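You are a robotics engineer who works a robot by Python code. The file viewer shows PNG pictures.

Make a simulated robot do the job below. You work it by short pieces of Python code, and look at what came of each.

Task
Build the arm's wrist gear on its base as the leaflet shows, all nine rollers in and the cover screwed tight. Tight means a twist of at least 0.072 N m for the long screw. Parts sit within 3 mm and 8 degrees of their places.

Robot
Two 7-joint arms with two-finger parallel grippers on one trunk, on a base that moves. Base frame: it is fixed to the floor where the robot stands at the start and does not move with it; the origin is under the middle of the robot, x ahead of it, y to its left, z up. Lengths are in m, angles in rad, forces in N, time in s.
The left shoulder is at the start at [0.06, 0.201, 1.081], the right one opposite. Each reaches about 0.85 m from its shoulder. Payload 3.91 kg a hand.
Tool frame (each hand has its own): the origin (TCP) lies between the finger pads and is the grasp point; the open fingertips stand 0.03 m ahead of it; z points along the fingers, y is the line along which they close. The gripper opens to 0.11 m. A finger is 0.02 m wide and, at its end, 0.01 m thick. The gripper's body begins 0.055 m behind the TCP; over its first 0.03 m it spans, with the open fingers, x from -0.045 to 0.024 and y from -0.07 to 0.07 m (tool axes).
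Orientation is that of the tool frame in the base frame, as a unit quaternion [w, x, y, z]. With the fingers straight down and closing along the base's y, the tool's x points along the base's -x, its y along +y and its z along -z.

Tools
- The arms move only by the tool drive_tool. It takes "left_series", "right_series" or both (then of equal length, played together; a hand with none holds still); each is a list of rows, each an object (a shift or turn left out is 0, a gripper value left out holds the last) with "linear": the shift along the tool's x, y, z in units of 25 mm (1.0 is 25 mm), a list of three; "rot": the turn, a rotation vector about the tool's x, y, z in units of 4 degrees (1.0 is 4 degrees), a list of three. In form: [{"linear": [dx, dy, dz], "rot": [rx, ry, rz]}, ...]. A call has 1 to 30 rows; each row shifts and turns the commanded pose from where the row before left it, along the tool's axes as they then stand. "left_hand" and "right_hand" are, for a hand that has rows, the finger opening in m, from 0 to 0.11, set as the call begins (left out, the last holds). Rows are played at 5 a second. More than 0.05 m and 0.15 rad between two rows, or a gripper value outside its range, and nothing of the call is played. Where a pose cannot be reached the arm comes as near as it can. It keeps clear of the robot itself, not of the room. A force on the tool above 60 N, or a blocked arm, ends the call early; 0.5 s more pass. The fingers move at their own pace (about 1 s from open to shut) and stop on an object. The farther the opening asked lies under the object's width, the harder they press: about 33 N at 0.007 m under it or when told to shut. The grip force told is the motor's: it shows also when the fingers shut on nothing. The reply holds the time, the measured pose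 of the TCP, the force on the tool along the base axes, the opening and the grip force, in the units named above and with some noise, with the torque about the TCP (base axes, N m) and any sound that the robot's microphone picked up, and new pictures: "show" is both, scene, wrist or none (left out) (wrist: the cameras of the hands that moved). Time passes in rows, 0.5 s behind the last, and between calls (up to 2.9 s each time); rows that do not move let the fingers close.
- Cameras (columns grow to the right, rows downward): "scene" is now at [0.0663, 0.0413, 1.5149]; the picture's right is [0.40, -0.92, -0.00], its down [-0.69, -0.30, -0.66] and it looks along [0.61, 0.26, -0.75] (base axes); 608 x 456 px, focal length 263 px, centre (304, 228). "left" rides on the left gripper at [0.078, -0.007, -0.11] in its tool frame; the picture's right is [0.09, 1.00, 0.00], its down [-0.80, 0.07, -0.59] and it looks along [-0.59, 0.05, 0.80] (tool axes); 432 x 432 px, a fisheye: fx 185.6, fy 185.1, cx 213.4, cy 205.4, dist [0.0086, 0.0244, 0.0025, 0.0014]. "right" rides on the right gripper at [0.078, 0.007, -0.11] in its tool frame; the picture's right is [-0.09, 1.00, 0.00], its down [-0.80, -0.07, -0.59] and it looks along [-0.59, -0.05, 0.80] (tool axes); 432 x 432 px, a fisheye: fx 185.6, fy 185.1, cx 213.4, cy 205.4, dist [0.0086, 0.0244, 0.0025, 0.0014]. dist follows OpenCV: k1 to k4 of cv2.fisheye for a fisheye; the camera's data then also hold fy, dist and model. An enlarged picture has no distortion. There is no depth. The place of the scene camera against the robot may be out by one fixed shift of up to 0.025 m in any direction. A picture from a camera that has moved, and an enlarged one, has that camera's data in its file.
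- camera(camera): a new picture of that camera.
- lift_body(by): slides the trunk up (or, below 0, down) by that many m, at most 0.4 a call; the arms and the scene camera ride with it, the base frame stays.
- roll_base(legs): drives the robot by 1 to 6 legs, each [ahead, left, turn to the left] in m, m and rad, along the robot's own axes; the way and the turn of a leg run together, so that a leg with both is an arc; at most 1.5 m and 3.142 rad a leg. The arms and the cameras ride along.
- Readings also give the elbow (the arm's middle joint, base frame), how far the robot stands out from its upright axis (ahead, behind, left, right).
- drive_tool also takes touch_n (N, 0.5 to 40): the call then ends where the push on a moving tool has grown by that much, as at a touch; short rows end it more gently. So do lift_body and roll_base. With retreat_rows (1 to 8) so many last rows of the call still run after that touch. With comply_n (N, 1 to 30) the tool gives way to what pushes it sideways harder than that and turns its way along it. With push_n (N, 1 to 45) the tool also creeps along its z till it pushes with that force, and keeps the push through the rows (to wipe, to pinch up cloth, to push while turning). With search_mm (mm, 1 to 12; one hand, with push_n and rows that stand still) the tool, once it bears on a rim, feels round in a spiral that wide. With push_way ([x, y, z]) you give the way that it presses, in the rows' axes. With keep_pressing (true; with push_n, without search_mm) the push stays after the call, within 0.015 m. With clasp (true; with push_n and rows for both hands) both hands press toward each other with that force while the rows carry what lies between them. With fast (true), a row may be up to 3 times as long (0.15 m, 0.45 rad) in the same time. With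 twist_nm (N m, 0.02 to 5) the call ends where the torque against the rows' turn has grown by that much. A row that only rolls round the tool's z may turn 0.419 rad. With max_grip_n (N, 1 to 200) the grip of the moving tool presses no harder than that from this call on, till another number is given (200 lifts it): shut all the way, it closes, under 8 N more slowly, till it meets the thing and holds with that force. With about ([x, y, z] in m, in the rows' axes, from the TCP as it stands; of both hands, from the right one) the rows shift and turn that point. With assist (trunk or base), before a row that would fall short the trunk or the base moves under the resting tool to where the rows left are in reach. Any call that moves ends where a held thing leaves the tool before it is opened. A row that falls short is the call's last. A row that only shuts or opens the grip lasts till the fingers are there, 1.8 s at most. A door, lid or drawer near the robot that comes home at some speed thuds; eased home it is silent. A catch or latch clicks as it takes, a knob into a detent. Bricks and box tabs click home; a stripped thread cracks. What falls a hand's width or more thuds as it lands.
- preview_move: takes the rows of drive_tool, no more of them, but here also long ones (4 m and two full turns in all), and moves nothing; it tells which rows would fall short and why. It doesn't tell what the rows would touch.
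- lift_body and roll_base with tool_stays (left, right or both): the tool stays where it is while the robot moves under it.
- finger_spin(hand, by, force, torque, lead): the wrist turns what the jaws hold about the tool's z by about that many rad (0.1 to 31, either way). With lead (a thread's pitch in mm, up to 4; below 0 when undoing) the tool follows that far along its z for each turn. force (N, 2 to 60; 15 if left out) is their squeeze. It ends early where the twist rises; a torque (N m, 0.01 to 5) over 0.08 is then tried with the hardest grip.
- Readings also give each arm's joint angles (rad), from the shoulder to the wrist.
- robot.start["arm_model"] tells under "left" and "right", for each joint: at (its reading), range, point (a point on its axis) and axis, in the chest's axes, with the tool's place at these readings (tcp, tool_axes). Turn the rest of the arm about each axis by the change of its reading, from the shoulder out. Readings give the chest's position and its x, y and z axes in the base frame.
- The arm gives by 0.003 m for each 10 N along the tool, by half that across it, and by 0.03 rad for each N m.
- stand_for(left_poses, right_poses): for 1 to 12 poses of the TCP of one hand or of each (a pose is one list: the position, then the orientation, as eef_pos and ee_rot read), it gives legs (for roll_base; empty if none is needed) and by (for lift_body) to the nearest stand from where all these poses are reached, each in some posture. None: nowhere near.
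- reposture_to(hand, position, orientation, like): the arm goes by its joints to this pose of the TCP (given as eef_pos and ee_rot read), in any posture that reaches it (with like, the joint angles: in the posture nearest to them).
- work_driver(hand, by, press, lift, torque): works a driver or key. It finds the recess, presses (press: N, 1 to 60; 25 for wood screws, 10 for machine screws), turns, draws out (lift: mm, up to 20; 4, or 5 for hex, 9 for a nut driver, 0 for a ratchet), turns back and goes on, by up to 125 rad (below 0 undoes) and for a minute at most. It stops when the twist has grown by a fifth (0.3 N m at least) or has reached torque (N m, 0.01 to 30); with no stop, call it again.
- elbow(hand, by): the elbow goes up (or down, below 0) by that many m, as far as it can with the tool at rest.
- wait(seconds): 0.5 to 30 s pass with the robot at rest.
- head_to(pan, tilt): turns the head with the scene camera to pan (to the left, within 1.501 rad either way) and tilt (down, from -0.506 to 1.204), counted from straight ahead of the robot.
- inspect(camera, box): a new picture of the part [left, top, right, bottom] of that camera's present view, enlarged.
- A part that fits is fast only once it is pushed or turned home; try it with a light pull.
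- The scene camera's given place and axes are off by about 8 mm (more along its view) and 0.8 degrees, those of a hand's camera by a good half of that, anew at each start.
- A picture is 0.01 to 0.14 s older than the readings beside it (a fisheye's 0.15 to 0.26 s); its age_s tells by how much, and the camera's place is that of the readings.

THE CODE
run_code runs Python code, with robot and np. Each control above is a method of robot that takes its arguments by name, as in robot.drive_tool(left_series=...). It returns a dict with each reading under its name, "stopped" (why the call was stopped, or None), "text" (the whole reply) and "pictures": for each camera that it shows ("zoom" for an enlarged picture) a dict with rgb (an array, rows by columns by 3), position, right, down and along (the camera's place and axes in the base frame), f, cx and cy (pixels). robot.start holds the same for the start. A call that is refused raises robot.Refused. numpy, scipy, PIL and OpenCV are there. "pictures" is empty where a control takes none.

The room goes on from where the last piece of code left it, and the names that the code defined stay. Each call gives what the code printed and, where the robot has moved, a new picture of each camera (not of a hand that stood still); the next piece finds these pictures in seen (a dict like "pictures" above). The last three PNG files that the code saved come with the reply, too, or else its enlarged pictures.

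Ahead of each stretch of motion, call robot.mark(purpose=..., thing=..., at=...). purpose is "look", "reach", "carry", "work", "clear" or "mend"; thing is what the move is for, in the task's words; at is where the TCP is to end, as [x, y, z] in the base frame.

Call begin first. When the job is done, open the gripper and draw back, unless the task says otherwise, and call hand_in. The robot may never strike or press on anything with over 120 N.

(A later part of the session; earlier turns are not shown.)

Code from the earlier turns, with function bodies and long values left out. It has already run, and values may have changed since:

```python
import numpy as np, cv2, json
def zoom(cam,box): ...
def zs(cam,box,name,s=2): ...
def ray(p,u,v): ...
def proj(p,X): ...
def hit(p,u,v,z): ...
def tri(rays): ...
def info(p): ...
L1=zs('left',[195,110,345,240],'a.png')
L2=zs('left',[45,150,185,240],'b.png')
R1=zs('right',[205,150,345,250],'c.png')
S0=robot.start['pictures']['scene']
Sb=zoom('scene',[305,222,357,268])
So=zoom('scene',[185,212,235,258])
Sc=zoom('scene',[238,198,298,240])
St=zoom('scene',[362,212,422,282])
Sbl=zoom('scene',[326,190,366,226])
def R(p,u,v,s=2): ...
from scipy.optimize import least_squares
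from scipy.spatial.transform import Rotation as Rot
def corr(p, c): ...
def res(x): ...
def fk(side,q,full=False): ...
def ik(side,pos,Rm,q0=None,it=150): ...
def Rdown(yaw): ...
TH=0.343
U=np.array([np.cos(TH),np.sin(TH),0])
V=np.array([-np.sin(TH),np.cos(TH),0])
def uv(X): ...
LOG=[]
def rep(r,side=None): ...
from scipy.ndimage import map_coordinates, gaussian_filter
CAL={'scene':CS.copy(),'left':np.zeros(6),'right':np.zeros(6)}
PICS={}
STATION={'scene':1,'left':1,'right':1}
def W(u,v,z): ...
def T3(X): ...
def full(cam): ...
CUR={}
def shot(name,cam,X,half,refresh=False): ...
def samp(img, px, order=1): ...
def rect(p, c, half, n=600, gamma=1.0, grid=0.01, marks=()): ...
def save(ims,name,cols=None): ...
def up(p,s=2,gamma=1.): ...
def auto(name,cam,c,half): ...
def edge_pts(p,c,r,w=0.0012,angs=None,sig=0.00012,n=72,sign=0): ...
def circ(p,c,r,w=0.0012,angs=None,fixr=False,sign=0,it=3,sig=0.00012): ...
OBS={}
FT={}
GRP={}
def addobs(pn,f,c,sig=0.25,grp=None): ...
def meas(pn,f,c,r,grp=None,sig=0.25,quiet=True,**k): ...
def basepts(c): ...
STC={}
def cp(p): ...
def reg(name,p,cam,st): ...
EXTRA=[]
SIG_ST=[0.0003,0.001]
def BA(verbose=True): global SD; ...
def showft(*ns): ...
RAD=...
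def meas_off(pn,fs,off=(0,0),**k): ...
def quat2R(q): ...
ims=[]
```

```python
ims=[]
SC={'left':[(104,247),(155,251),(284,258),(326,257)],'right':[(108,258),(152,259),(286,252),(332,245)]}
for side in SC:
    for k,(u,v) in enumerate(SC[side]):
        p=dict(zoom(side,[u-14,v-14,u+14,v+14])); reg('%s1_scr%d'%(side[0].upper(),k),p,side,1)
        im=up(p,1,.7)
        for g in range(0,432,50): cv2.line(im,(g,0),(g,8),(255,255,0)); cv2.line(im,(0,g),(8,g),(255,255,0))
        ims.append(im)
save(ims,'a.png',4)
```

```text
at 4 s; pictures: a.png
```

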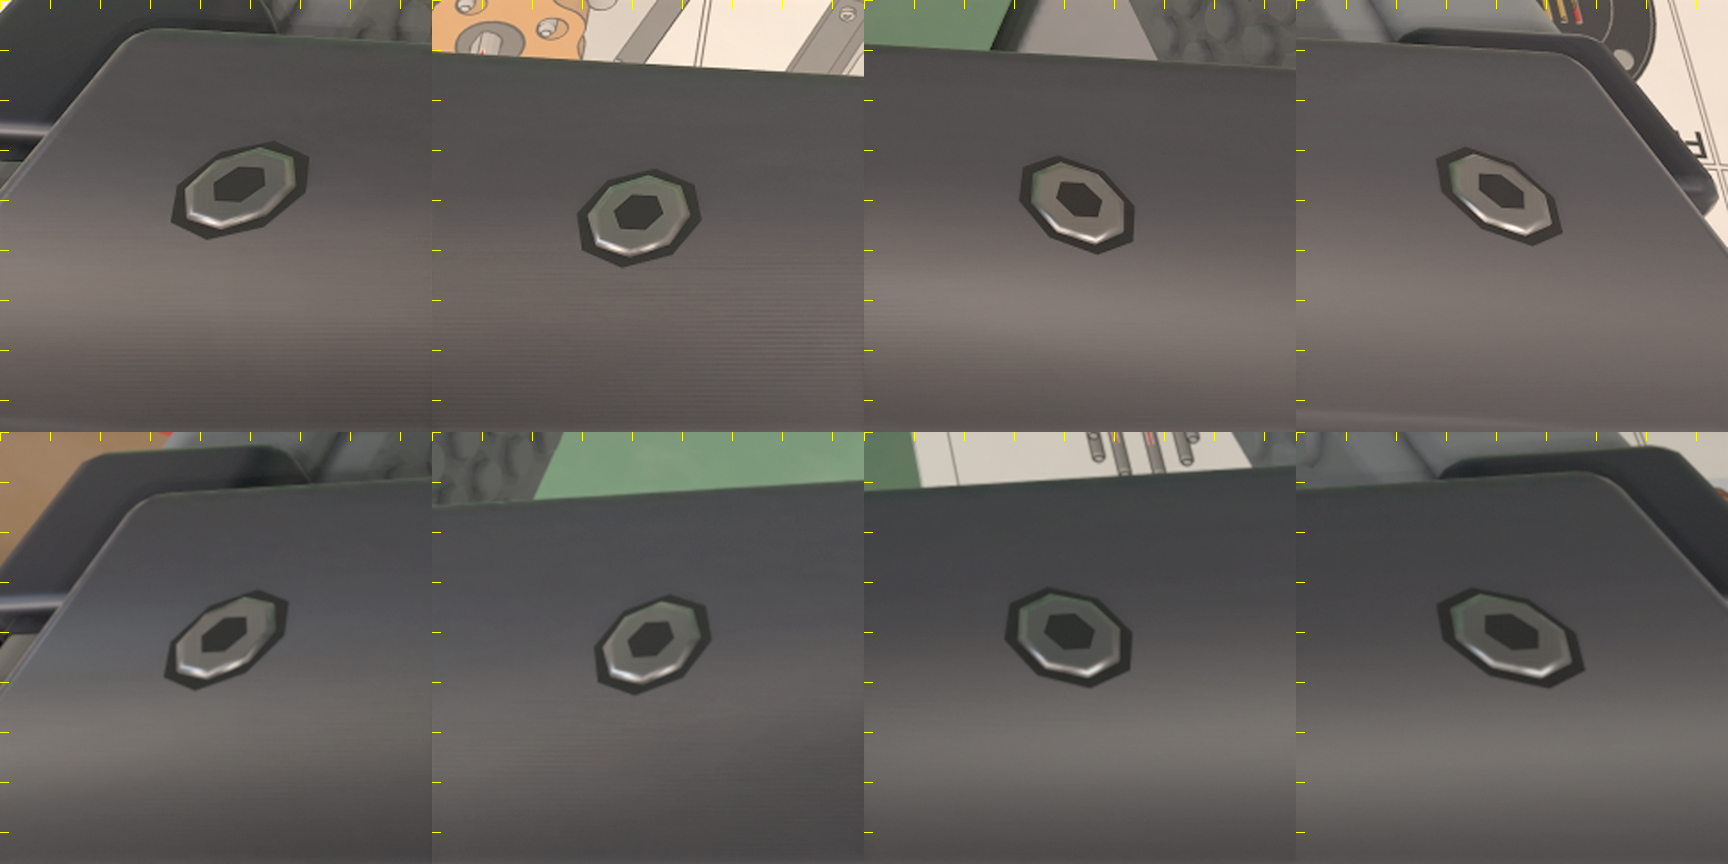

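```python
def nomcam(side):
    s=-1 if side=='left' else 1
    P=np.array([0.078,s*0.007,-0.11]); al=np.array([-0.078,-s*0.007,0.1062]); al/=np.linalg.norm(al)
    rt=np.array([-s*0.007,0.078,0]); rt/=np.linalg.norm(rt)
    return dict(position=P,right=rt,down=np.cross(al,rt),along=al)
def Mof(p):
    M=np.stack([p['right'],p['down'],p['along']],1).astype(float); a,_,b=np.linalg.svd(M); return a@b
def toolcam(p,cal=None):
    q=dict(p); q.update(nomcam(p['cam'])); return corr(q,CAL[p['cam']] if cal is None else cal)
def toolpose(p):  # true tool pose for a wrist picture
    w=cp(p); t=toolcam(p); Rt=Mof(w)@Mof(t).T; return w['position']-Rt@t['position'],Rt
def darkc(p,u,v):
    g=gaussian_filter(p['rgb'].astype(float).mean(2),0.7); iu,iv=int(u),int(v); d=g[iv,iu]
    r=int(max(8,p['f']/55)) if p['cam']!='scene' else 7
    loc=g[iv-r:iv+r+1,iu-r:iu+r+1]; th=(d+np.percentile(loc,80))/2
    from scipy.ndimage import label
    lb,_=label(g<th); m=lb==lb[iv,iu]; yy,xx=np.nonzero(m); return np.array([xx.mean()+.5,yy.mean()+.5]),m.sum()
TOBS=[]  # pic, hand, hand-station pic, kind, sign, width, px, sigma
seeds={'L':[(239,184),(206,212),(215,199),(205,190)],'R':[(224,202),(218,207),(205,200),(215,200)]}
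for h,side in(('L','left'),('R','right')):
    for k,(kind,sg) in enumerate([('s2',-1),('s1',-1),('s1',1),('s2',1)]):
        pn='%s1_scr%d'%(h,k); c,n=darkc(PICS[pn],*seeds[h][k]); print(pn,c.round(1),n); TOBS.append((pn,side,pn,kind,sg,0,c,.5))
for pn,side,kind,sg,(u,v) in [('S1_Ltip1','left','s1',1,(266,91)),('S1_Ltip1','left','s1',-1,(602,94)),('S1_Ltip1','left','s2',-1,(740,96)),('S1_Rtip1','right','s2',1,(510,34)),('S1_Rtip1','right','s1',1,(667,34)),('S1_Rtip-1','right','s2',-1,(447,29))]:
    c,n=darkc(PICS[pn],u/1.3,v/1.3); print(pn,(c*1.3).round(1),n); TOBS.append((pn,side,side[0].upper()+'1_scr0',kind,sg,0,c if n<150 else np.array([u,v])/1.3,.5))
for pn,side,kind,sg,(u,v),s in [('L1_tip-1','left','n',-1,(381,208),1.5),('L1_tip-1','left','f',-1,(412,422),1.5),('L1_tip1','left','n',1,(301,209),1.5),('L1_tip1','left','f',1,(231,413),1.5),
  ('R1_tip-1','right','n',-1,(378,200),1.5),('R1_tip-1','right','f',-1,(446,410),1.5),('R1_tip1','right','n',1,(296,210),1.5),('R1_tip1','right','f',1,(264,429),1.5),
  ('S1_Ltip1','left','n',1,(423,390),1.3),('S1_Ltip1','left','f',1,(465,302),1.3),('S1_Ltip-1','left','n',-1,(387,382),1.3),('S1_Rtip1','right','n',1,(399,400),1.3),('S1_Rtip-1','right','n',-1,(359,395),1.3),('S1_Rtip-1','right','f',-1,(340,315),1.3)]:
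    TOBS.append((pn,side,side[0].upper()+'1_scr0',kind,sg,.1101,np.array([u,v])/s,2.))
CAD=np.array([.02,.026,.048,-.06,.0095,.0,.027])  # sx,sy1,sy2,sz,a,delta,zt
def cadpt(cad,kind,sg,w):
    if kind[0]=='s': return np.array([cad[0],sg*cad[int(kind[1])],cad[3]])
    return np.array([cad[4]*(1 if kind=='n' else -1),sg*(w/2+cad[5]),cad[6]])
SIG_ST=[0.0006,0.0015]
def BA(verbose=True):
    global CAD,SD
    sts=sorted({(PICS[pn]['cam'],PICS[pn]['st']) for pn,_ in OBS}); fts=sorted({f for _,f in OBS}); gs=sorted({GRP[f] for f in fts})
    cams=['scene','left','right']
    gz={g:np.mean([FT[f][2] for f in fts if GRP[f]==g]) for g in gs}; gz0=np.array([gz[g] for g in gs])
    x0=np.r_[np.concatenate([CAL[c] for c in cams]),np.concatenate([STC.get(s,np.zeros(6)) for s in sts]),np.concatenate([FT[f][:2] for f in fts]),gz0,CAD]*1e3
    nS=18+6*len(sts); nF=nS+2*len(fts); nG=nF+len(gs)
    keys=list(OBS); pns=sorted({k[0] for k in keys}|{t[0] for t in TOBS}|{t[2] for t in TOBS if PICS[t[0]]['cam']=='scene'})
    pi=np.array([pns.index(k[0]) for k in keys]); fi=np.array([fts.index(k[1]) for k in keys]); gi=np.array([gs.index(GRP[f]) for f in fts])
    px=np.array([OBS[k][0] for k in keys]); sg=np.array([OBS[k][1] for k in keys])
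    ps=[PICS[n] for n in pns]; P0=np.array([p['position'] for p in ps]); M0=np.array([Mof(p) for p in ps])
    K=np.array([[p['f'],p.get('fy',p['f']),p['cx'],p['cy']] for p in ps]); ci=np.array([cams.index(p['cam']) for p in ps]); si=np.array([sts.index((p['cam'],p['st'])) if (p['cam'],p['st']) in sts else 0 for p in ps])
    sst=np.array([([.01]*3+[.01]*3) if s==('scene',0) else ([.001]*3+[.002]*3) if s[1]==0 else [SIG_ST[0]]*3+[SIG_ST[1]]*3 for s in sts])
    NP=np.array([np.zeros(3)]+[nomcam(s)['position'] for s in cams[1:]]); NM=np.array([np.eye(3)]+[Mof(nomcam(s)) for s in cams[1:]])
    tpi=np.array([pns.index(t[0]) for t in TOBS]); thi=np.array([cams.index(t[1]) for t in TOBS]); tsc=np.array([PICS[t[0]]['cam']=='scene' for t in TOBS]); tri_=np.array([pns.index(t[2]) if s else 0 for t,s in zip(TOBS,tsc)])
    tpx=np.array([t[6] for t in TOBS]); tsg=np.array([t[7] for t in TOBS])
    def f(x):
        x=x*1e-3; C=x[:18].reshape(3,6); S=x[18:nS].reshape(-1,6); F=np.c_[x[nS:nF].reshape(-1,2),x[nF:nG][gi]]; cad=x[nG:]
        RC=Rot.from_rotvec(C[:,3:]).as_matrix()
        Pp=P0+np.einsum('nij,nj->ni',M0,C[ci,:3]); M=M0@RC[ci]
        Pp=Pp+np.einsum('nij,nj->ni',M,S[si,:3]); M=M@Rot.from_rotvec(S[:,3:]).as_matrix()[si]
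        X=F[:,:1]*U+F[:,1:2]*V+F[:,2:]*np.array([0,0,1.])
        c=np.einsum('nij,ni->nj',M[pi],X[fi]-Pp[pi])
        r=(K[pi,2:]+K[pi,:2]*c[:,:2]/c[:,2:]-px)/sg[:,None]
        TP=NP+np.einsum('nij,nj->ni',NM,C[:,:3]); TM=NM@RC
        Y=np.array([cadpt(cad,*t[3:6]) for t in TOBS]); c=np.einsum('nij,ni->nj',TM[thi],Y-TP[thi])
        Xw=Pp[tri_]+np.einsum('nij,nj->ni',M[tri_],c); c2=np.einsum('nij,ni->nj',M[tpi],Xw-Pp[tpi]); c=np.where(tsc[:,None],c2,c)
        r2=(K[tpi,2:]+K[tpi,:2]*c[:,:2]/c[:,2:]-tpx)/tsg[:,None]
        pr=np.r_[C[0,:3]/.015,C[0,3:]/.01,C[1,:3]/.003,C[1,3:]/.006,C[2,:3]/.003,C[2,3:]/.006,(S/sst).ravel(),(x[nF:nG]-gz0)/.02]
        ex=[v for e in EXTRA for v in e(dict(zip(cams,C)),dict(zip(fts,F)),cad)]
        rr=np.r_[r.ravel(),r2.ravel()]; rr=np.sign(rr)*np.sqrt(2*4*(np.sqrt(1+rr**2/4)-1))
        return np.r_[rr,pr,ex]
    s=least_squares(f,x0,method='lm')
    x=s.x*1e-3; CAD=x[nG:]
    for k,c in enumerate(cams): CAL[c]=x[6*k:6*k+6]
    for k,st in enumerate(sts): STC[st]=x[18+6*k:24+6*k]
    for k,n in enumerate(fts): FT[n]=np.r_[x[nS+2*k:nS+2*k+2],x[nF+gi[k]]]
    cov=np.linalg.inv(s.jac.T@s.jac); sd=np.sqrt(np.diag(cov))
    SD={n:np.r_[sd[nS+2*k:nS+2*k+2],sd[nF+gi[k]]] for k,n in enumerate(fts)}
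    if verbose:
        kk=keys+[(t[0],t[3],t[4]) for t in TOBS]
        r=s.fun[:2*len(kk)].reshape(-1,2); print('rms',np.sqrt((r**2).mean()).round(2),'worst',[(kk[k],r[k].round(1)) for k in np.argsort(-np.abs(r).max(1))[:4]])
        for k,c in enumerate(cams): print(c,np.round(CAL[c]*1e3,2),'+-',sd[6*k:6*k+6].round(2))
        print('CAD',(CAD*1e3).round(2),'+-',sd[nG:].round(2))
        for st in sts:
            if verbose>1 or st[1]>=STATION[st[0]]-2: print(st,np.round(STC[st]*1e3,2))
BA()
showft('h0','blue','orange','brass','black','washer','bearing','cov0')
```

```text
L1_scr0 [239.4 184.4] 1388
L1_scr1 [206.5 212.3] 1313
L1_scr2 [215.2 199.7] 1187
L1_scr3 [205.6 191.2] 1121
R1_scr0 [224.4 202.7] 1148
R1_scr1 [218.7 207.5] 1221
R1_scr2 [205.6 199.8] 1381
R1_scr3 [215.8 200. ] 1458
S1_Ltip1 [265.5  92.4] 46
S1_Ltip1 [601.8  96.1] 48
S1_Ltip1 [740.1  97.6] 47
S1_Rtip1 [509.8  34.3] 60
S1_Rtip1 [667.5  36. ] 73
S1_Rtip-1 [447.8  30.7] 62
rms 0.35 worst [(('S1_Rtip-1', 'f', -1), array([-0.2, -3.8])), (('S1_washer', 'washer'), array([ 0. , -1.4])), (('R1_tip1', 'f', 1), array([-0.3, -1.3])), (('S1_Rtip-1', 'n', -1), array([-1.1,  0.2]))]
scene [  2.53 -24.24  -4.73  -5.83   0.78 -11.02] +- [0.85 1.52 1.98 1.87 1.69 1.68]
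left [-0.37  0.47  0.14  0.11 -4.51  5.46] +- [0.07 1.22 1.63 1.54 0.69 0.34]
right [-3.6   0.75  1.38  4.01 -1.23 -1.44] +- [0.07 1.22 1.63 1.56 0.67 0.33]
CAD [ 23.69  25.16  45.85 -67.97   9.6    0.76  26.02] +- [0.27 0.05 0.09 2.02 0.1  0.19 2.06]
('left', 0) [-0.3   0.47 -0.3  -0.25  0.07 -0.46]
('left', 1) [ 0.26  0.95  0.36  0.62  0.04 -3.71]
('right', 0) [ 0.26  0.79 -0.03 -1.39  0.43  1.04]
('right', 1) [-0.31 -1.39 -0.2   1.01  0.89  1.63]
('scene', 0) [ 1.13 -0.31  2.03 -0.94  0.21 -0.45]
('scene', 1) [ 0.   -0.04 -0.02 -0.11  0.01 -0.24]
h0 [652.73 -77.44 820.96] +- [0.58 0.52 2.14]
blue [ 815.97 -100.41  793.28] +- [0.65 0.58 2.17]
orange [625.   399.06 792.98] +- [0.63 0.77 2.16]
brass [ 893.51 -104.15  793.15] +- [0.73 0.61 2.19]
black [742.53 405.44 792.85] +- [0.66 0.82 2.19]
washer [792.72 122.9  797.24] +- [0.6  0.51 2.16]
bearing [566.17 196.56 792.83] +- [0.6  0.53 2.15]
cov0 [799.3  215.59 822.  ] +- [0.62 0.57 2.14]
at 4 s; pictures: none, as the robot has not moved
```

```python
def gearpose():
    H=np.array([FT['h%d'%k] for k in range(9)]); c=H.mean(0)
    z=(H[:,0]-c[0])+1j*(H[:,1]-c[1]); m=(z*np.exp(-1j*np.radians(-90+40*np.arange(9)))).mean()
    return c,abs(m),np.degrees(np.angle(m))
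GC,GR,GA=gearpose(); print(GC,GR,GA,[np.round((FT['c%d'%k]-GC)*1e3,2) for k in range(4)])
a=shot('R1_shaft','right',W(*(GC+[0,0,.015])),14); b=shot('L1_shaft','left',W(*(GC+[0,0,.015])),12); c=shot('S1_shaft','scene',W(*(GC+[0,0,.015])),12)
ims=[rect(p,GC+[0,0,.0295],.012,500,marks=[(GC[0],GC[1],.0043)],grid=.005) for p in(a,b,c)]
ims+=[rect(p,GC+[0,0,.023],.022,500,marks=[(GC[0]+i*.013,GC[1]+j*.013,.0024) for i in(-1,1) for j in(-1,1)],grid=.005) for p in(a,b,c)]
ims+=[rect(PICS[n],FT['brass'],.014,500,marks=[(*FT['brass'][:2],.0093)],grid=.005) for n in('R1_brass','L1_brass','S1_brass')]
save(ims,'a.png',3)
# leaflet right edge
Sfull=cp(dict(CUR['scene'],st=1)); Rfull=cp(dict(CUR['right'],st=1))
print(T3(hit(Sfull,295,225,.7858)), T3(tri([ray(Sfull,294,132),ray(Rfull,272,262)])[0]), T3(tri([ray(Sfull,294,132),ray(cp(reg('tmp',S0,'scene',0) or PICS['tmp']),334,125)])[0]))
```

```text
[ 0.65278413 -0.04651604  0.82096294] 0.030914341298649818 -0.1026441665564082 [array([34.43, 34.36,  0.  ]), array([ 34.33, -34.46,   0.  ]), array([-34.47, -34.34,   0.  ]), array([-34.34,  34.48,   0.  ])]
[ 0.87984477 -0.03742587  0.7858    ] [ 1.03659609 -0.03359204  0.9933723 ] [ 1.03759426 -0.03320389  1.04368446]
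at 4 s; pictures: a.png
```

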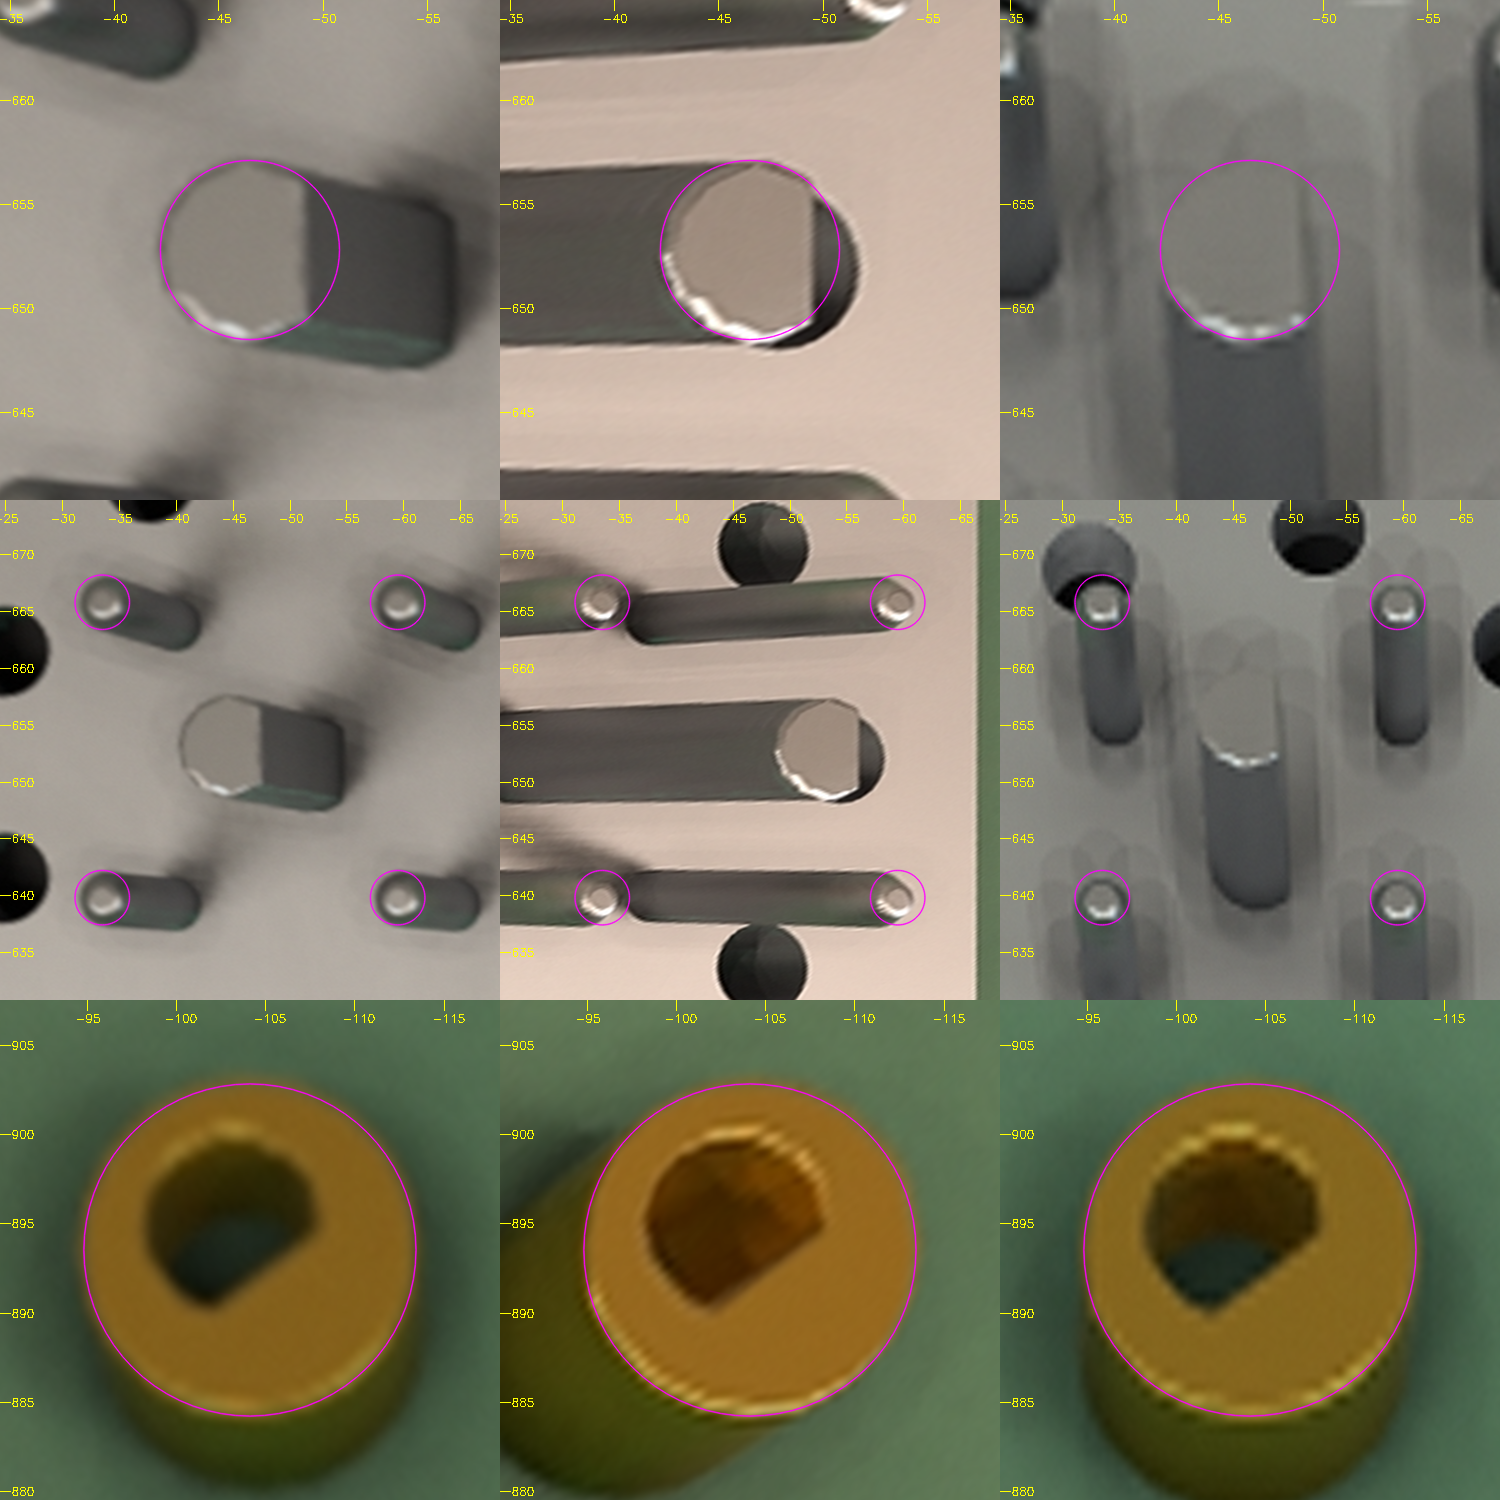

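```python
from scipy.interpolate import PchipInterpolator
CMD={}
for s_ in('left','right'):
    rs=LOG[-2:]; CMD[s_]=(np.mean([r[s_+'_eef_pos'] for r in rs],0),Rot.from_matrix([quat2R(r[s_+'_ee_rot']) for r in rs]).mean().as_matrix())
def RY(yaw_deg): return Rdown(TH+np.radians(yaw_deg))
def yaw_of(Rm): return np.degrees(np.arctan2(-Rm[:,1]@U,Rm[:,1]@V))
def rows_from(side,poses):
    p,Rm=CMD[side]; rows=[]
    for q,Rn in poses:
        rows.append({'linear':[float(v) for v in Rm.T@(q-p)/0.025],'rot':[float(v) for v in np.degrees(Rot.from_matrix(Rm.T@Rn).as_rotvec())/4]}); p,Rm=q,Rn
    return rows
def plan(side,via,R1=None,vmax=0.04,wmax=0.125,n=None,rspan=(0,1),round_=0.03):
    """via: points in table coords (u,v,z); corners rounded; eased speed."""
    p0,R0=CMD[side]; R1=R0 if R1 is None else R1
    P=[p0]+[W(*v) for v in via]; Q=[P[0]]
    for i in range(1,len(P)-1):
        a,b,c=P[i-1],P[i],P[i+1]; d=min(round_,np.linalg.norm(b-a)*.5,np.linalg.norm(c-b)*.5)
        A=b+(a-b)/np.linalg.norm(a-b)*d; C=b+(c-b)/np.linalg.norm(c-b)*d
        Q+=[(1-t)**2*A+2*t*(1-t)*b+t*t*C for t in np.linspace(0,1,9)]
    Q.append(P[-1]); Q=np.array(Q); s=np.r_[0,np.cumsum(np.linalg.norm(np.diff(Q,axis=0),axis=1)+1e-9)]; L=s[-1]
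    rv=Rot.from_matrix(R0.T@R1).as_rotvec(); ang=np.linalg.norm(rv)
    def prof(n):
        k=min(3,max(1,n//2)); w=np.minimum(np.minimum(np.arange(1,n+1),np.arange(n,0,-1))/(k+.5),1); return np.cumsum(w)/w.sum()
    if n is None:
        n=1
        while True:
            t=np.r_[0,prof(n)]; tr=np.clip((t-rspan[0])/(rspan[1]-rspan[0]),0,1)
            if np.diff(t).max()*L<=vmax and np.diff(tr).max()*ang<=wmax: break
            n+=1
    t=prof(n); tr=np.clip((t-rspan[0])/(rspan[1]-rspan[0]),0,1)
    return [(np.array([np.interp(x*L,s,Q[:,k]) for k in range(3)]),R0@Rot.from_rotvec(rv*y).as_matrix()) for x,y in zip(t,tr)]
def brief(r,sides):
    out='t=%.1f stopped=%s'%(r['t'],r['stopped'])
    for s in sides:
        Rm=quat2R(r[s+'_ee_rot']); e=(T3(r[s+'_eef_pos'])-T3(CMD[s][0]))*1e3
        out+='\n %s pos %s (vs cmd %s) yaw %.2f tilt %s F(uvz) %s Tq %s w %.4f gf %.1f q %s'%(s,np.round(T3(r[s+'_eef_pos'])*1e3,1),e.round(1),yaw_of(Rm),np.round(T3(Rm[:,2])[:2]*1e3,1),T3(r[s+'_ft_force']).round(1),T3(r[s+'_torque']).round(2),r[s+'_grip_width'],r[s+'_gripper_force'],np.round(r[s+'_joint angles'],2))
    known=('t:','left_','right_','trunk travel','robot x','stands out','chest ','head pan')
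    extra=[l for l in r['text'].split('\n') if not l.startswith(known)]
    print(out,*extra,sep='\n ')
def after(r,sides):
    global LAST; LAST=r; LOG.append({k:v for k,v in r.items() if k!='pictures'})
    for c in STATION: STATION[c]+=1
    CUR.clear(); brief(r,sides); return r
def drive(left=None,right=None,lw=None,rw=None,**k):
    a={}; ps={'left':left,'right':right}; sides=[s for s in ps if ps[s] is not None]; n=max(len(ps[s]) for s in sides)
    for s in sides: ps[s]=ps[s]+[ps[s][-1]]*(n-len(ps[s])); a[s+'_series']=rows_from(s,ps[s])
    if lw is not None: a['left_hand']=float(lw)
    if rw is not None: a['right_hand']=float(rw)
    r=robot.drive_tool(**a,**k)
    for s in sides: CMD[s]=ps[s][-1]
    return after(r,sides)
def still(side,n=1): return [CMD[side]]*n
def prev(side,poses): print(len(poses),robot.preview_move(**{side+'_series':rows_from(side,poses)})['text'])
def mark(purpose,thing,at): robot.mark(purpose=purpose,thing=thing,at=[float(x) for x in W(*at)])
def dirv(deg): return np.array([np.cos(np.radians(deg)),np.sin(np.radians(deg)),0])
def dfit(p,c,ang,sgn,tf=None):
    """D-cam: returns outer centre, flat angle. sgn=+1 if the cam's centre lies toward the flat from the bore."""
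    c=np.array(c,float); pc=cp(p) if tf is None else tf
    for it in range(2):
        n=dirv(ang); t=dirv(ang+90); b=c-sgn*.0016*n; pts=[]
        for s in np.linspace(-.0022,.0022,15):
            rr=np.arange(.0024,.0045,.00002); X=np.array([W(*(b+t*s+n*x)) for x in rr]); im=samp(p['rgb'],proj(pc,X))
            from scipy.ndimage import gaussian_filter1d
            g=np.linalg.norm(gaussian_filter1d(im,5,axis=0,order=1,mode='nearest'),axis=1); w=np.maximum(g-.6*g.max(),0); pts.append((s,(rr*w).sum()/w.sum()))
        k,d=np.polyfit(*np.array(pts).T,1); ang-=np.degrees(np.arctan(k))
    return ang,d
for n in('R1_brass','L1_brass','S1_brass'): print(n,dfit(PICS[n],FT['brass'],-144.5,1))
ZT=0.7858
bore=FT['brass']-.0016*dirv(-144.5)
ps=plan('right',[(bore[0]-.01,bore[1]-.003,.89),(bore[0],bore[1],.842)],RY(35.5),rspan=(0,.9)); prev('right',ps)
mark('reach','brass cam',(bore[0],bore[1],.814))
r=drive(right=ps,rw=0.034)
```

```text
R1_brass (np.float64(-143.256309802935), np.float64(0.0029980137888623694))
L1_brass (np.float64(-144.07446984478167), np.float64(0.0031353993949043216))
S1_brass (np.float64(-142.77134523324352), np.float64(0.0032139987062585304))
12 every row is in reach
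t=6.9 stopped=None
 right pos [ 895.6 -103.4  844.9] (vs cmd [ 0.8 -0.2  2.9]) yaw 35.53 tilt [2.  0.3] F(uvz) [-0.   0.5  0.2] Tq [-0.03  0.    0.02] w 0.0338 gf 0.0 q [-0.06  1.34  0.46  0.88 -0.86  1.2   0.01]
 right joints allow a turn about the tool's z of: [3.491, -2.967]
at 7 s; pictures: scene, right
```

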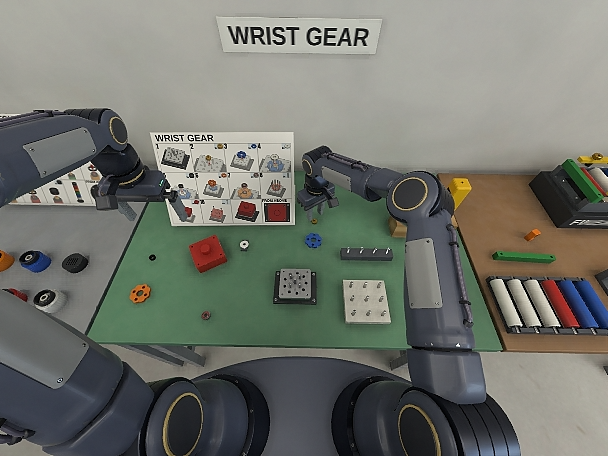

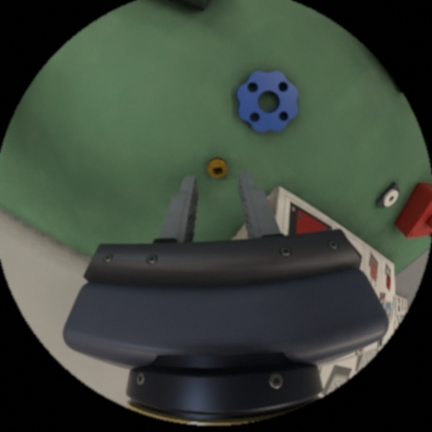

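```python
p=auto('R2_brass','right',FT['brass'],.016); auto('R2_blue','right',FT['blue'],.032); auto('R2_washer','right',FT['washer'],.02)
tp,Rt=toolpose(p); print('tool by camera place',T3(tp)*1e3,yaw_of(Rt),T3(Rt[:,2])*1e3,p['age_s'])
q=shot('R2_tips','right',tp+Rt@np.array([0,0,.024]),34)
im=up(q,2,.7); tc=toolcam(q)
for kind in 'nf':
    for sg in(-1,1):
        x=proj(tc,cadpt(CAD,kind,sg,.0338))*2; cv2.circle(im,(int(x[0]),int(x[1])),2,(255,0,255),-1)
s=shot('S2_tips','scene',tp+Rt@np.array([0,0,.03]),16); l=shot('L2_tips','left',tp+Rt@np.array([0,0,.03]),16)
def tipov(s,tp,Rt,w,sc=1.5):
    im2=up(s,sc,.8)
    for kind in 'nf':
        for sg in(-1,1):
            x=proj(cp(s),tp+Rt@cadpt(CAD,kind,sg,w))*sc; cv2.circle(im2,(int(x[0]),int(x[1])),2,(255,0,255),-1)
    return im2
save([im,tipov(s,tp,Rt,.0338),tipov(l,tp,Rt,.0338,2)],'a.png',2)
save([rect(PICS['R2_'+n],FT[n],h,500,marks=[(*FT[g][:2],RAD.get(g,.0093)) for g in FT]) for n,h in[('brass',.016),('blue',.032),('washer',.02)]],'b.png')
```

```text
tool by camera place [ 896.90120852 -103.59281496  845.78601916] 35.627089808089934 [   3.49840833    1.23777848 -999.9931145 ] 0.201
at 7 s; pictures: a.png, b.png
```

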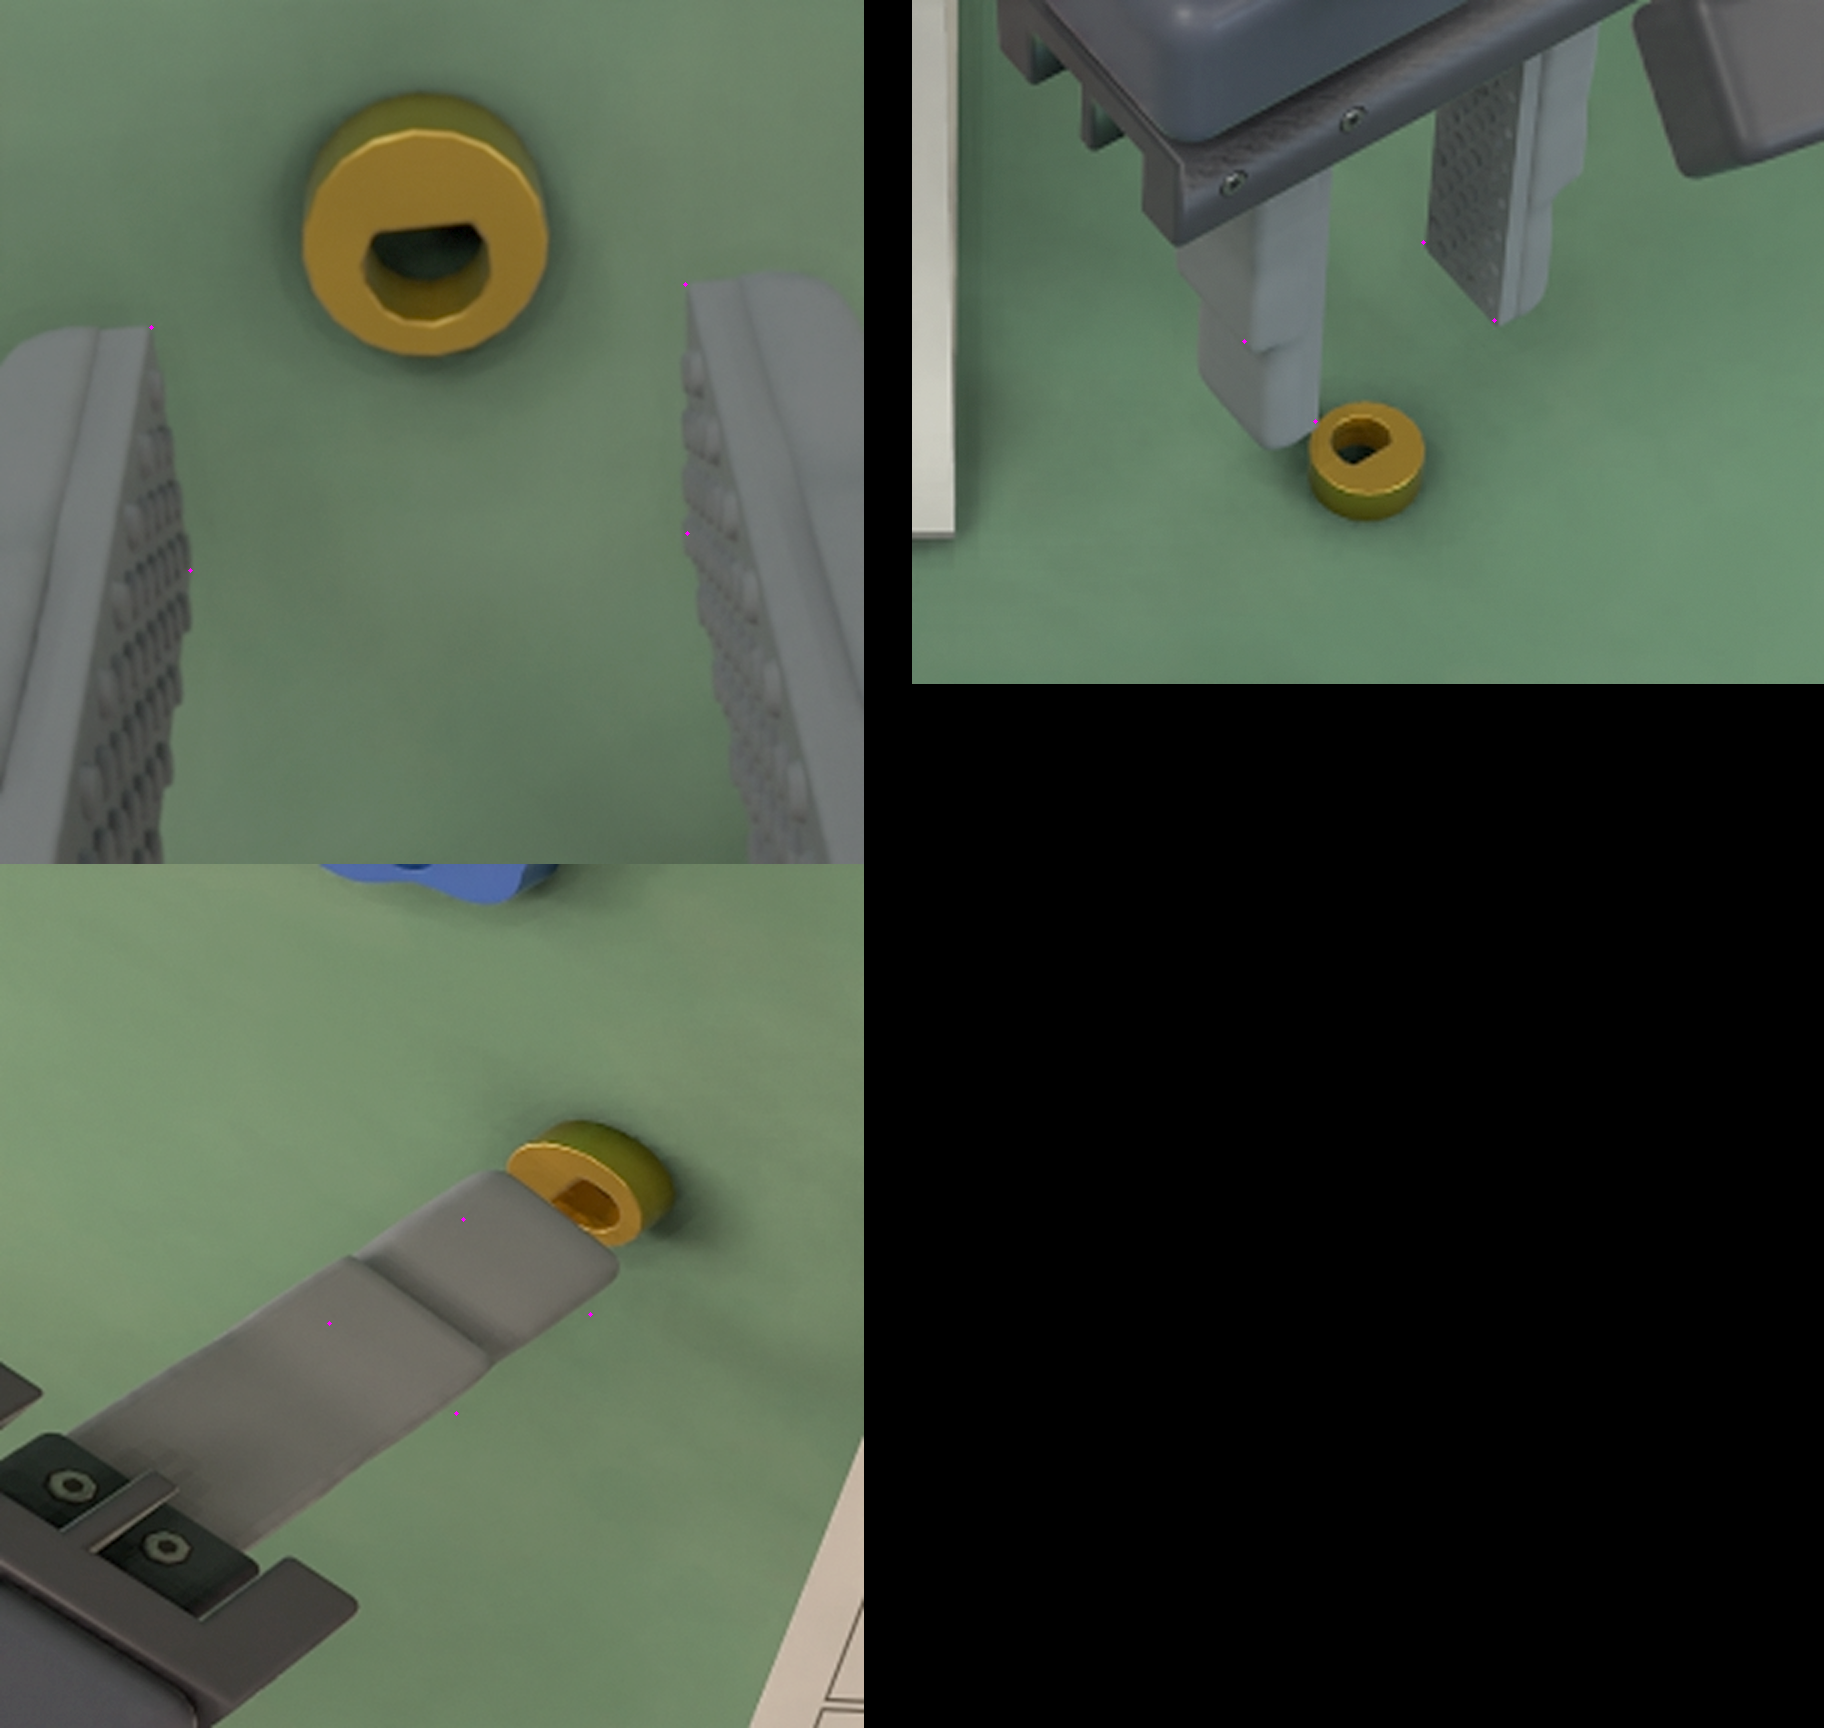

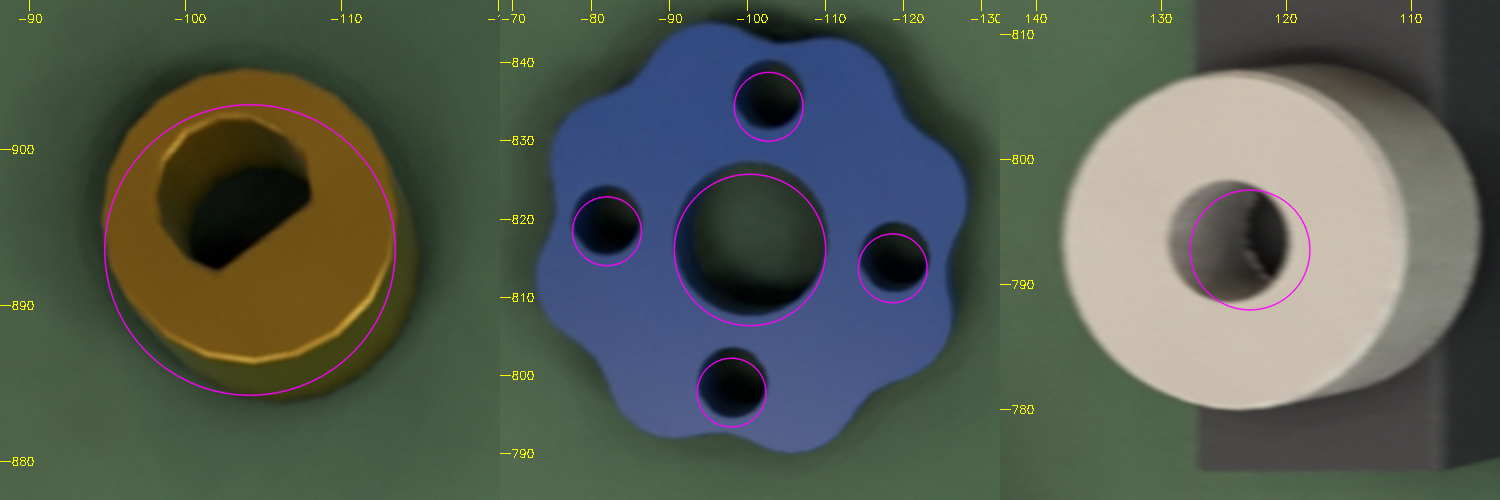

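```python
print(info(PICS['S2_tips'])); print(info(PICS['S1_base'])); print(info(PICS['L2_tips'])); print(info(PICS['L1_base']))
SIG_ST=[0.001,0.002]
meas_off('R2_blue',['blue']+['blue%d'%k for k in range(4)],(.0014,0),quiet=False)
meas_off('R2_washer',['washer'],(.0007,.0017),sign=1,quiet=False,sig=.4)
RAD['brass']=.0093; RAD['black']=.0093
meas('R2_brass','brass',FT['brass']+[.0022,0,0],.0093,quiet=False,sig=1.,w=.0006,sig_=None) if False else None
c,r_,e=circ(PICS['R2_brass'],FT['brass']+[.0022,0,0],.0093,w=.0006); print(c,r_,e); addobs('R2_brass','brass',c,1.)
def base_obs(pn,off=(0,0),skip=(),**k):
    meas_off(pn,[f for f in ['h%d'%i for i in range(9)]+['c%d'%i for i in range(4)] if f not in skip],off,sign=1,**k)
shot('S2_base','scene',W(*GC),25); base_obs('S2_base',skip=['h3']); auto('S2_blue','scene',FT['blue'],.04); meas_off('S2_blue',['blue']+['blue%d'%k for k in range(4)])
auto('S2_orange','scene',FT['orange'],.04); meas_off('S2_orange',['orange']+['orange%d'%k for k in range(4)])
for kind,sg,(u,v) in[('n',-1,(152,328)),('n',1,(686,283))]: TOBS.append(('R2_tips','right','R2_tips',kind,sg,.0338,np.array([u,v])/2,2.))
for kind,sg,(u,v) in[('n',-1,(1500-912,325)),('f',-1,(1427-912,246)),('n',1,(1320-912,425))]: TOBS.append(('S2_tips','right','R2_tips',kind,sg,.0338,np.array([u,v])/1.5,1.5))
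BA(2); showft('h0','blue','brass')
tp,Rt=toolpose(PICS['R2_brass']); print('tool',T3(tp)*1e3,yaw_of(Rt),T3(Rt[:,2])*1e3)
print(dfit(PICS['R2_brass'],FT['brass'],-143.5,1))
for pn in('S1_base','S2_base'): q=cp(PICS[pn]); print(T3(q['position'])*1e3,T3(q['along'])*1e3)
```

```text
{'position': array([0.3375, 0.0483, 1.505 ]), 'right': array([ 3.421e-01, -9.396e-01,  7.000e-04]), 'down': array([-0.7658, -0.2793, -0.5792]), 'along': array([ 0.5445,  0.1977, -0.8152]), 'f': 3722.6, 'cx': 155.5, 'cy': 397.7, 'age_s': 0.041, 'rgb': (456, 608, 3), 'cam': 'scene', 'st': 2, 'name': 'S2_tips'}
{'position': array([0.3367, 0.0476, 1.5046]), 'right': array([ 3.423e-01, -9.396e-01,  5.000e-04]), 'down': array([-0.7655, -0.2791, -0.5798]), 'along': array([ 0.5449,  0.1981, -0.8148]), 'f': 2389.1, 'cx': 390.2, 'cy': -271.1, 'age_s': 0.035, 'rgb': (456, 608, 3), 'cam': 'scene', 'st': 1, 'name': 'S1_base'}
{'position': array([0.5163, 0.4659, 1.161 ]), 'right': array([-0.422 ,  0.9065,  0.0012]), 'down': array([0.7308, 0.3393, 0.5923]), 'along': array([ 0.5365,  0.2509, -0.8057]), 'f': 1348.5, 'cx': 1522.6, 'cy': 306.4, 'age_s': 0.233, 'rgb': (432, 432, 3), 'cam': 'left', 'st': 2, 'name': 'L2_tips'}
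{'position': array([0.5164, 0.4656, 1.1611]), 'right': array([-0.4219,  0.9066,  0.0015]), 'down': array([0.7308, 0.3392, 0.5923]), 'along': array([ 0.5365,  0.2511, -0.8057]), 'f': 262.9, 'cx': 563.6, 'cy': 563.6, 'age_s': 0.228, 'rgb': (432, 432, 3), 'cam': 'left', 'st': 1, 'name': 'L1_base'}
R2_blue blue [ 817.41 -100.52  793.28] d=19.67 res 0.022
R2_blue blue0 [ 835.88 -102.83  793.28] d=8.76 res 0.019
R2_blue blue1 [819.79 -82.06 793.28] d=8.77 res 0.035
R2_blue blue2 [799.01 -98.16 793.28] d=8.86 res 0.042
R2_blue blue3 [ 815.08 -118.93  793.28] d=8.84 res 0.035
R2_washer washer [793.41 124.61 797.24] d=9.65 res 0.022
[ 0.89564982 -0.10415009  0.79314807] 0.009400703914356625 0.02752312129581866
rms 0.45 worst [(('S1_Rtip-1', 'f', -1), array([-0.3, -4. ])), (('S2_tips', 'f', -1), array([-1.3,  2.4])), (('S2_tips', 'n', -1), array([-2. ,  2.1])), (('S2_tips', 'n', 1), array([-1.4,  1.9]))]
scene [  3.19 -23.92  -5.61  -4.93   0.18 -11.12] +- [1.02 1.6  2.11 1.73 1.64 1.65]
left [-0.43  0.63  0.32 -0.14 -4.26  5.44] +- [0.07 1.22 1.63 1.53 0.71 0.34]
right [-3.57  0.94  1.56  4.2  -1.3  -1.42] +- [0.07 1.22 1.63 1.5  0.66 0.33]
CAD [ 23.31  25.22  45.95 -67.83   9.6    0.63  25.59] +- [0.24 0.06 0.1  2.02 0.09 0.14 2.05]
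('left', 0) [-0.07  0.32 -0.49 -0.02  0.49 -0.49]
('left', 1) [ 0.78  1.21  0.39  0.68  0.27 -3.84]
('right', 0) [ 0.12  0.76  0.03 -1.38  0.17  0.95]
('right', 1) [-0.83 -1.14 -0.2   0.48  1.43  1.57]
('right', 2) [ 0.42 -1.    0.46  1.04 -2.48  0.48]
('scene', 0) [ 0.84 -0.48  1.72 -1.62  0.33 -0.38]
('scene', 1) [-0.11 -0.53  0.05 -0.69  0.13 -0.21]
('scene', 2) [ 0.12  0.43 -0.1   0.56 -0.13 -0.22]
h0 [653.34 -77.65 820.13] +- [0.59 0.56 2.13]
blue [ 817.02 -100.61  792.36] +- [0.64 0.6  2.15]
brass [ 894.96 -104.39  792.15] +- [0.71 0.64 2.16]
tool [ 896.30382021 -103.84676716  844.73460436] 35.520805371331406 [ 3.47872527e+00 -7.70536605e-01 -9.99993652e+02]
(np.float64(-142.9875749564968), np.float64(0.0030117422546108953))
[ 349.81652162  -71.36440177 1523.29956409] [ 575.17953406    2.91950807 -818.02199241]
[ 349.94908928  -71.22075173 1523.25824825] [ 575.65612395    2.94315239 -817.68659327]
at 7 s; pictures: 105_zoom.png, 106_zoom.png, 107_zoom.png
```

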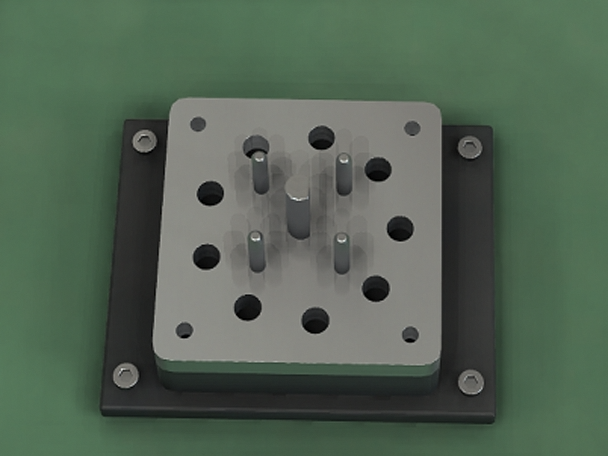

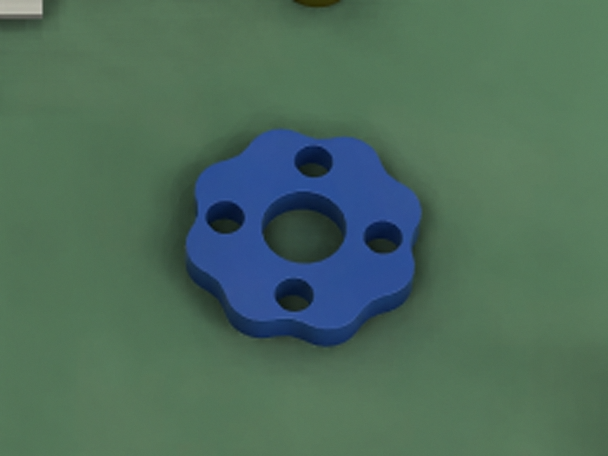

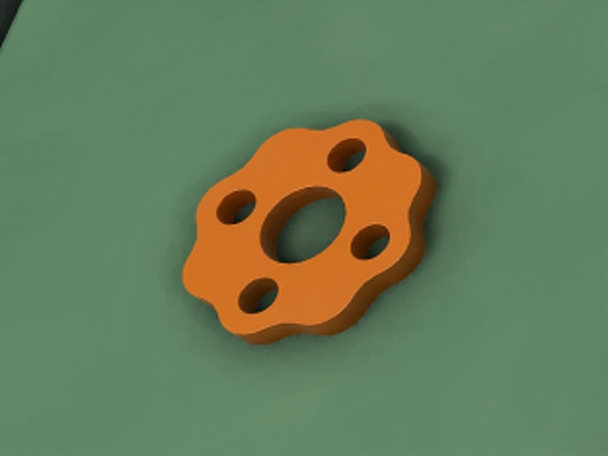

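```python
def line(side,pts,R1=None):
    return [(W(*p),CMD[side][1] if R1 is None else R1) for p in pts]
def down(side,z_slow,z_end,xy=None,R1=None,fast=.005,slow=.0012):
    c=T3(CMD[side][0]); xy=c[:2] if xy is None else np.array(xy[:2]); out=[]
    n=max(1,int(np.ceil((c[2]-z_slow)/fast-1e-6))); R0=CMD[side][1]; rv=np.zeros(3) if R1 is None else Rot.from_matrix(R0.T@R1).as_rotvec()
    m=max(1,min(n,3))
    for i in range(1,n+1):
        t=min(1,i/m); out.append((W(*(c[:2]+(xy-c[:2])*t),c[2]+(z_slow-c[2])*i/n),R0@Rot.from_rotvec(rv*t).as_matrix()))
    n=int(np.ceil((z_slow-z_end)/slow-1e-6))
    for i in range(1,n+1): out.append((W(*xy,z_slow+(z_end-z_slow)*i/n),out[-1][1]))
    return out
def resync(side,r=None,xy=False):
    r=r or LAST; p=np.array(r[side+'_eef_pos']); q=CMD[side][0].copy()
    if xy: q=p
    else: q[2]=p[2]
    CMD[side]=(q,CMD[side][1])
c=T3(CMD['right'][0])
ps=down('right',.818,.8075,xy=c[:2]+[.0006,0],R1=RY(36.8)); ps.append((ps[-1][0]+[0,0,.002],ps[-1][1]))
r=drive(right=ps,touch_n=2.5,retreat_rows=1)
```

```text
t=11.1 stopped=None
 right pos [ 895.5 -103.5  812.3] (vs cmd [ 0.  -0.3  2.8]) yaw 36.65 tilt [-4.  -0.6] F(uvz) [-0.  -0.4  0.6] Tq [0.01 0.02 0.03] w 0.0338 gf 0.2 q [-0.06  1.4   0.44  0.85 -0.87  1.16 -0.02]
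 right joints allow a turn about the tool's z of: [3.316, -2.967]
 a touch in row 14; it went on from row 15
at 11 s; pictures: scene, right
```

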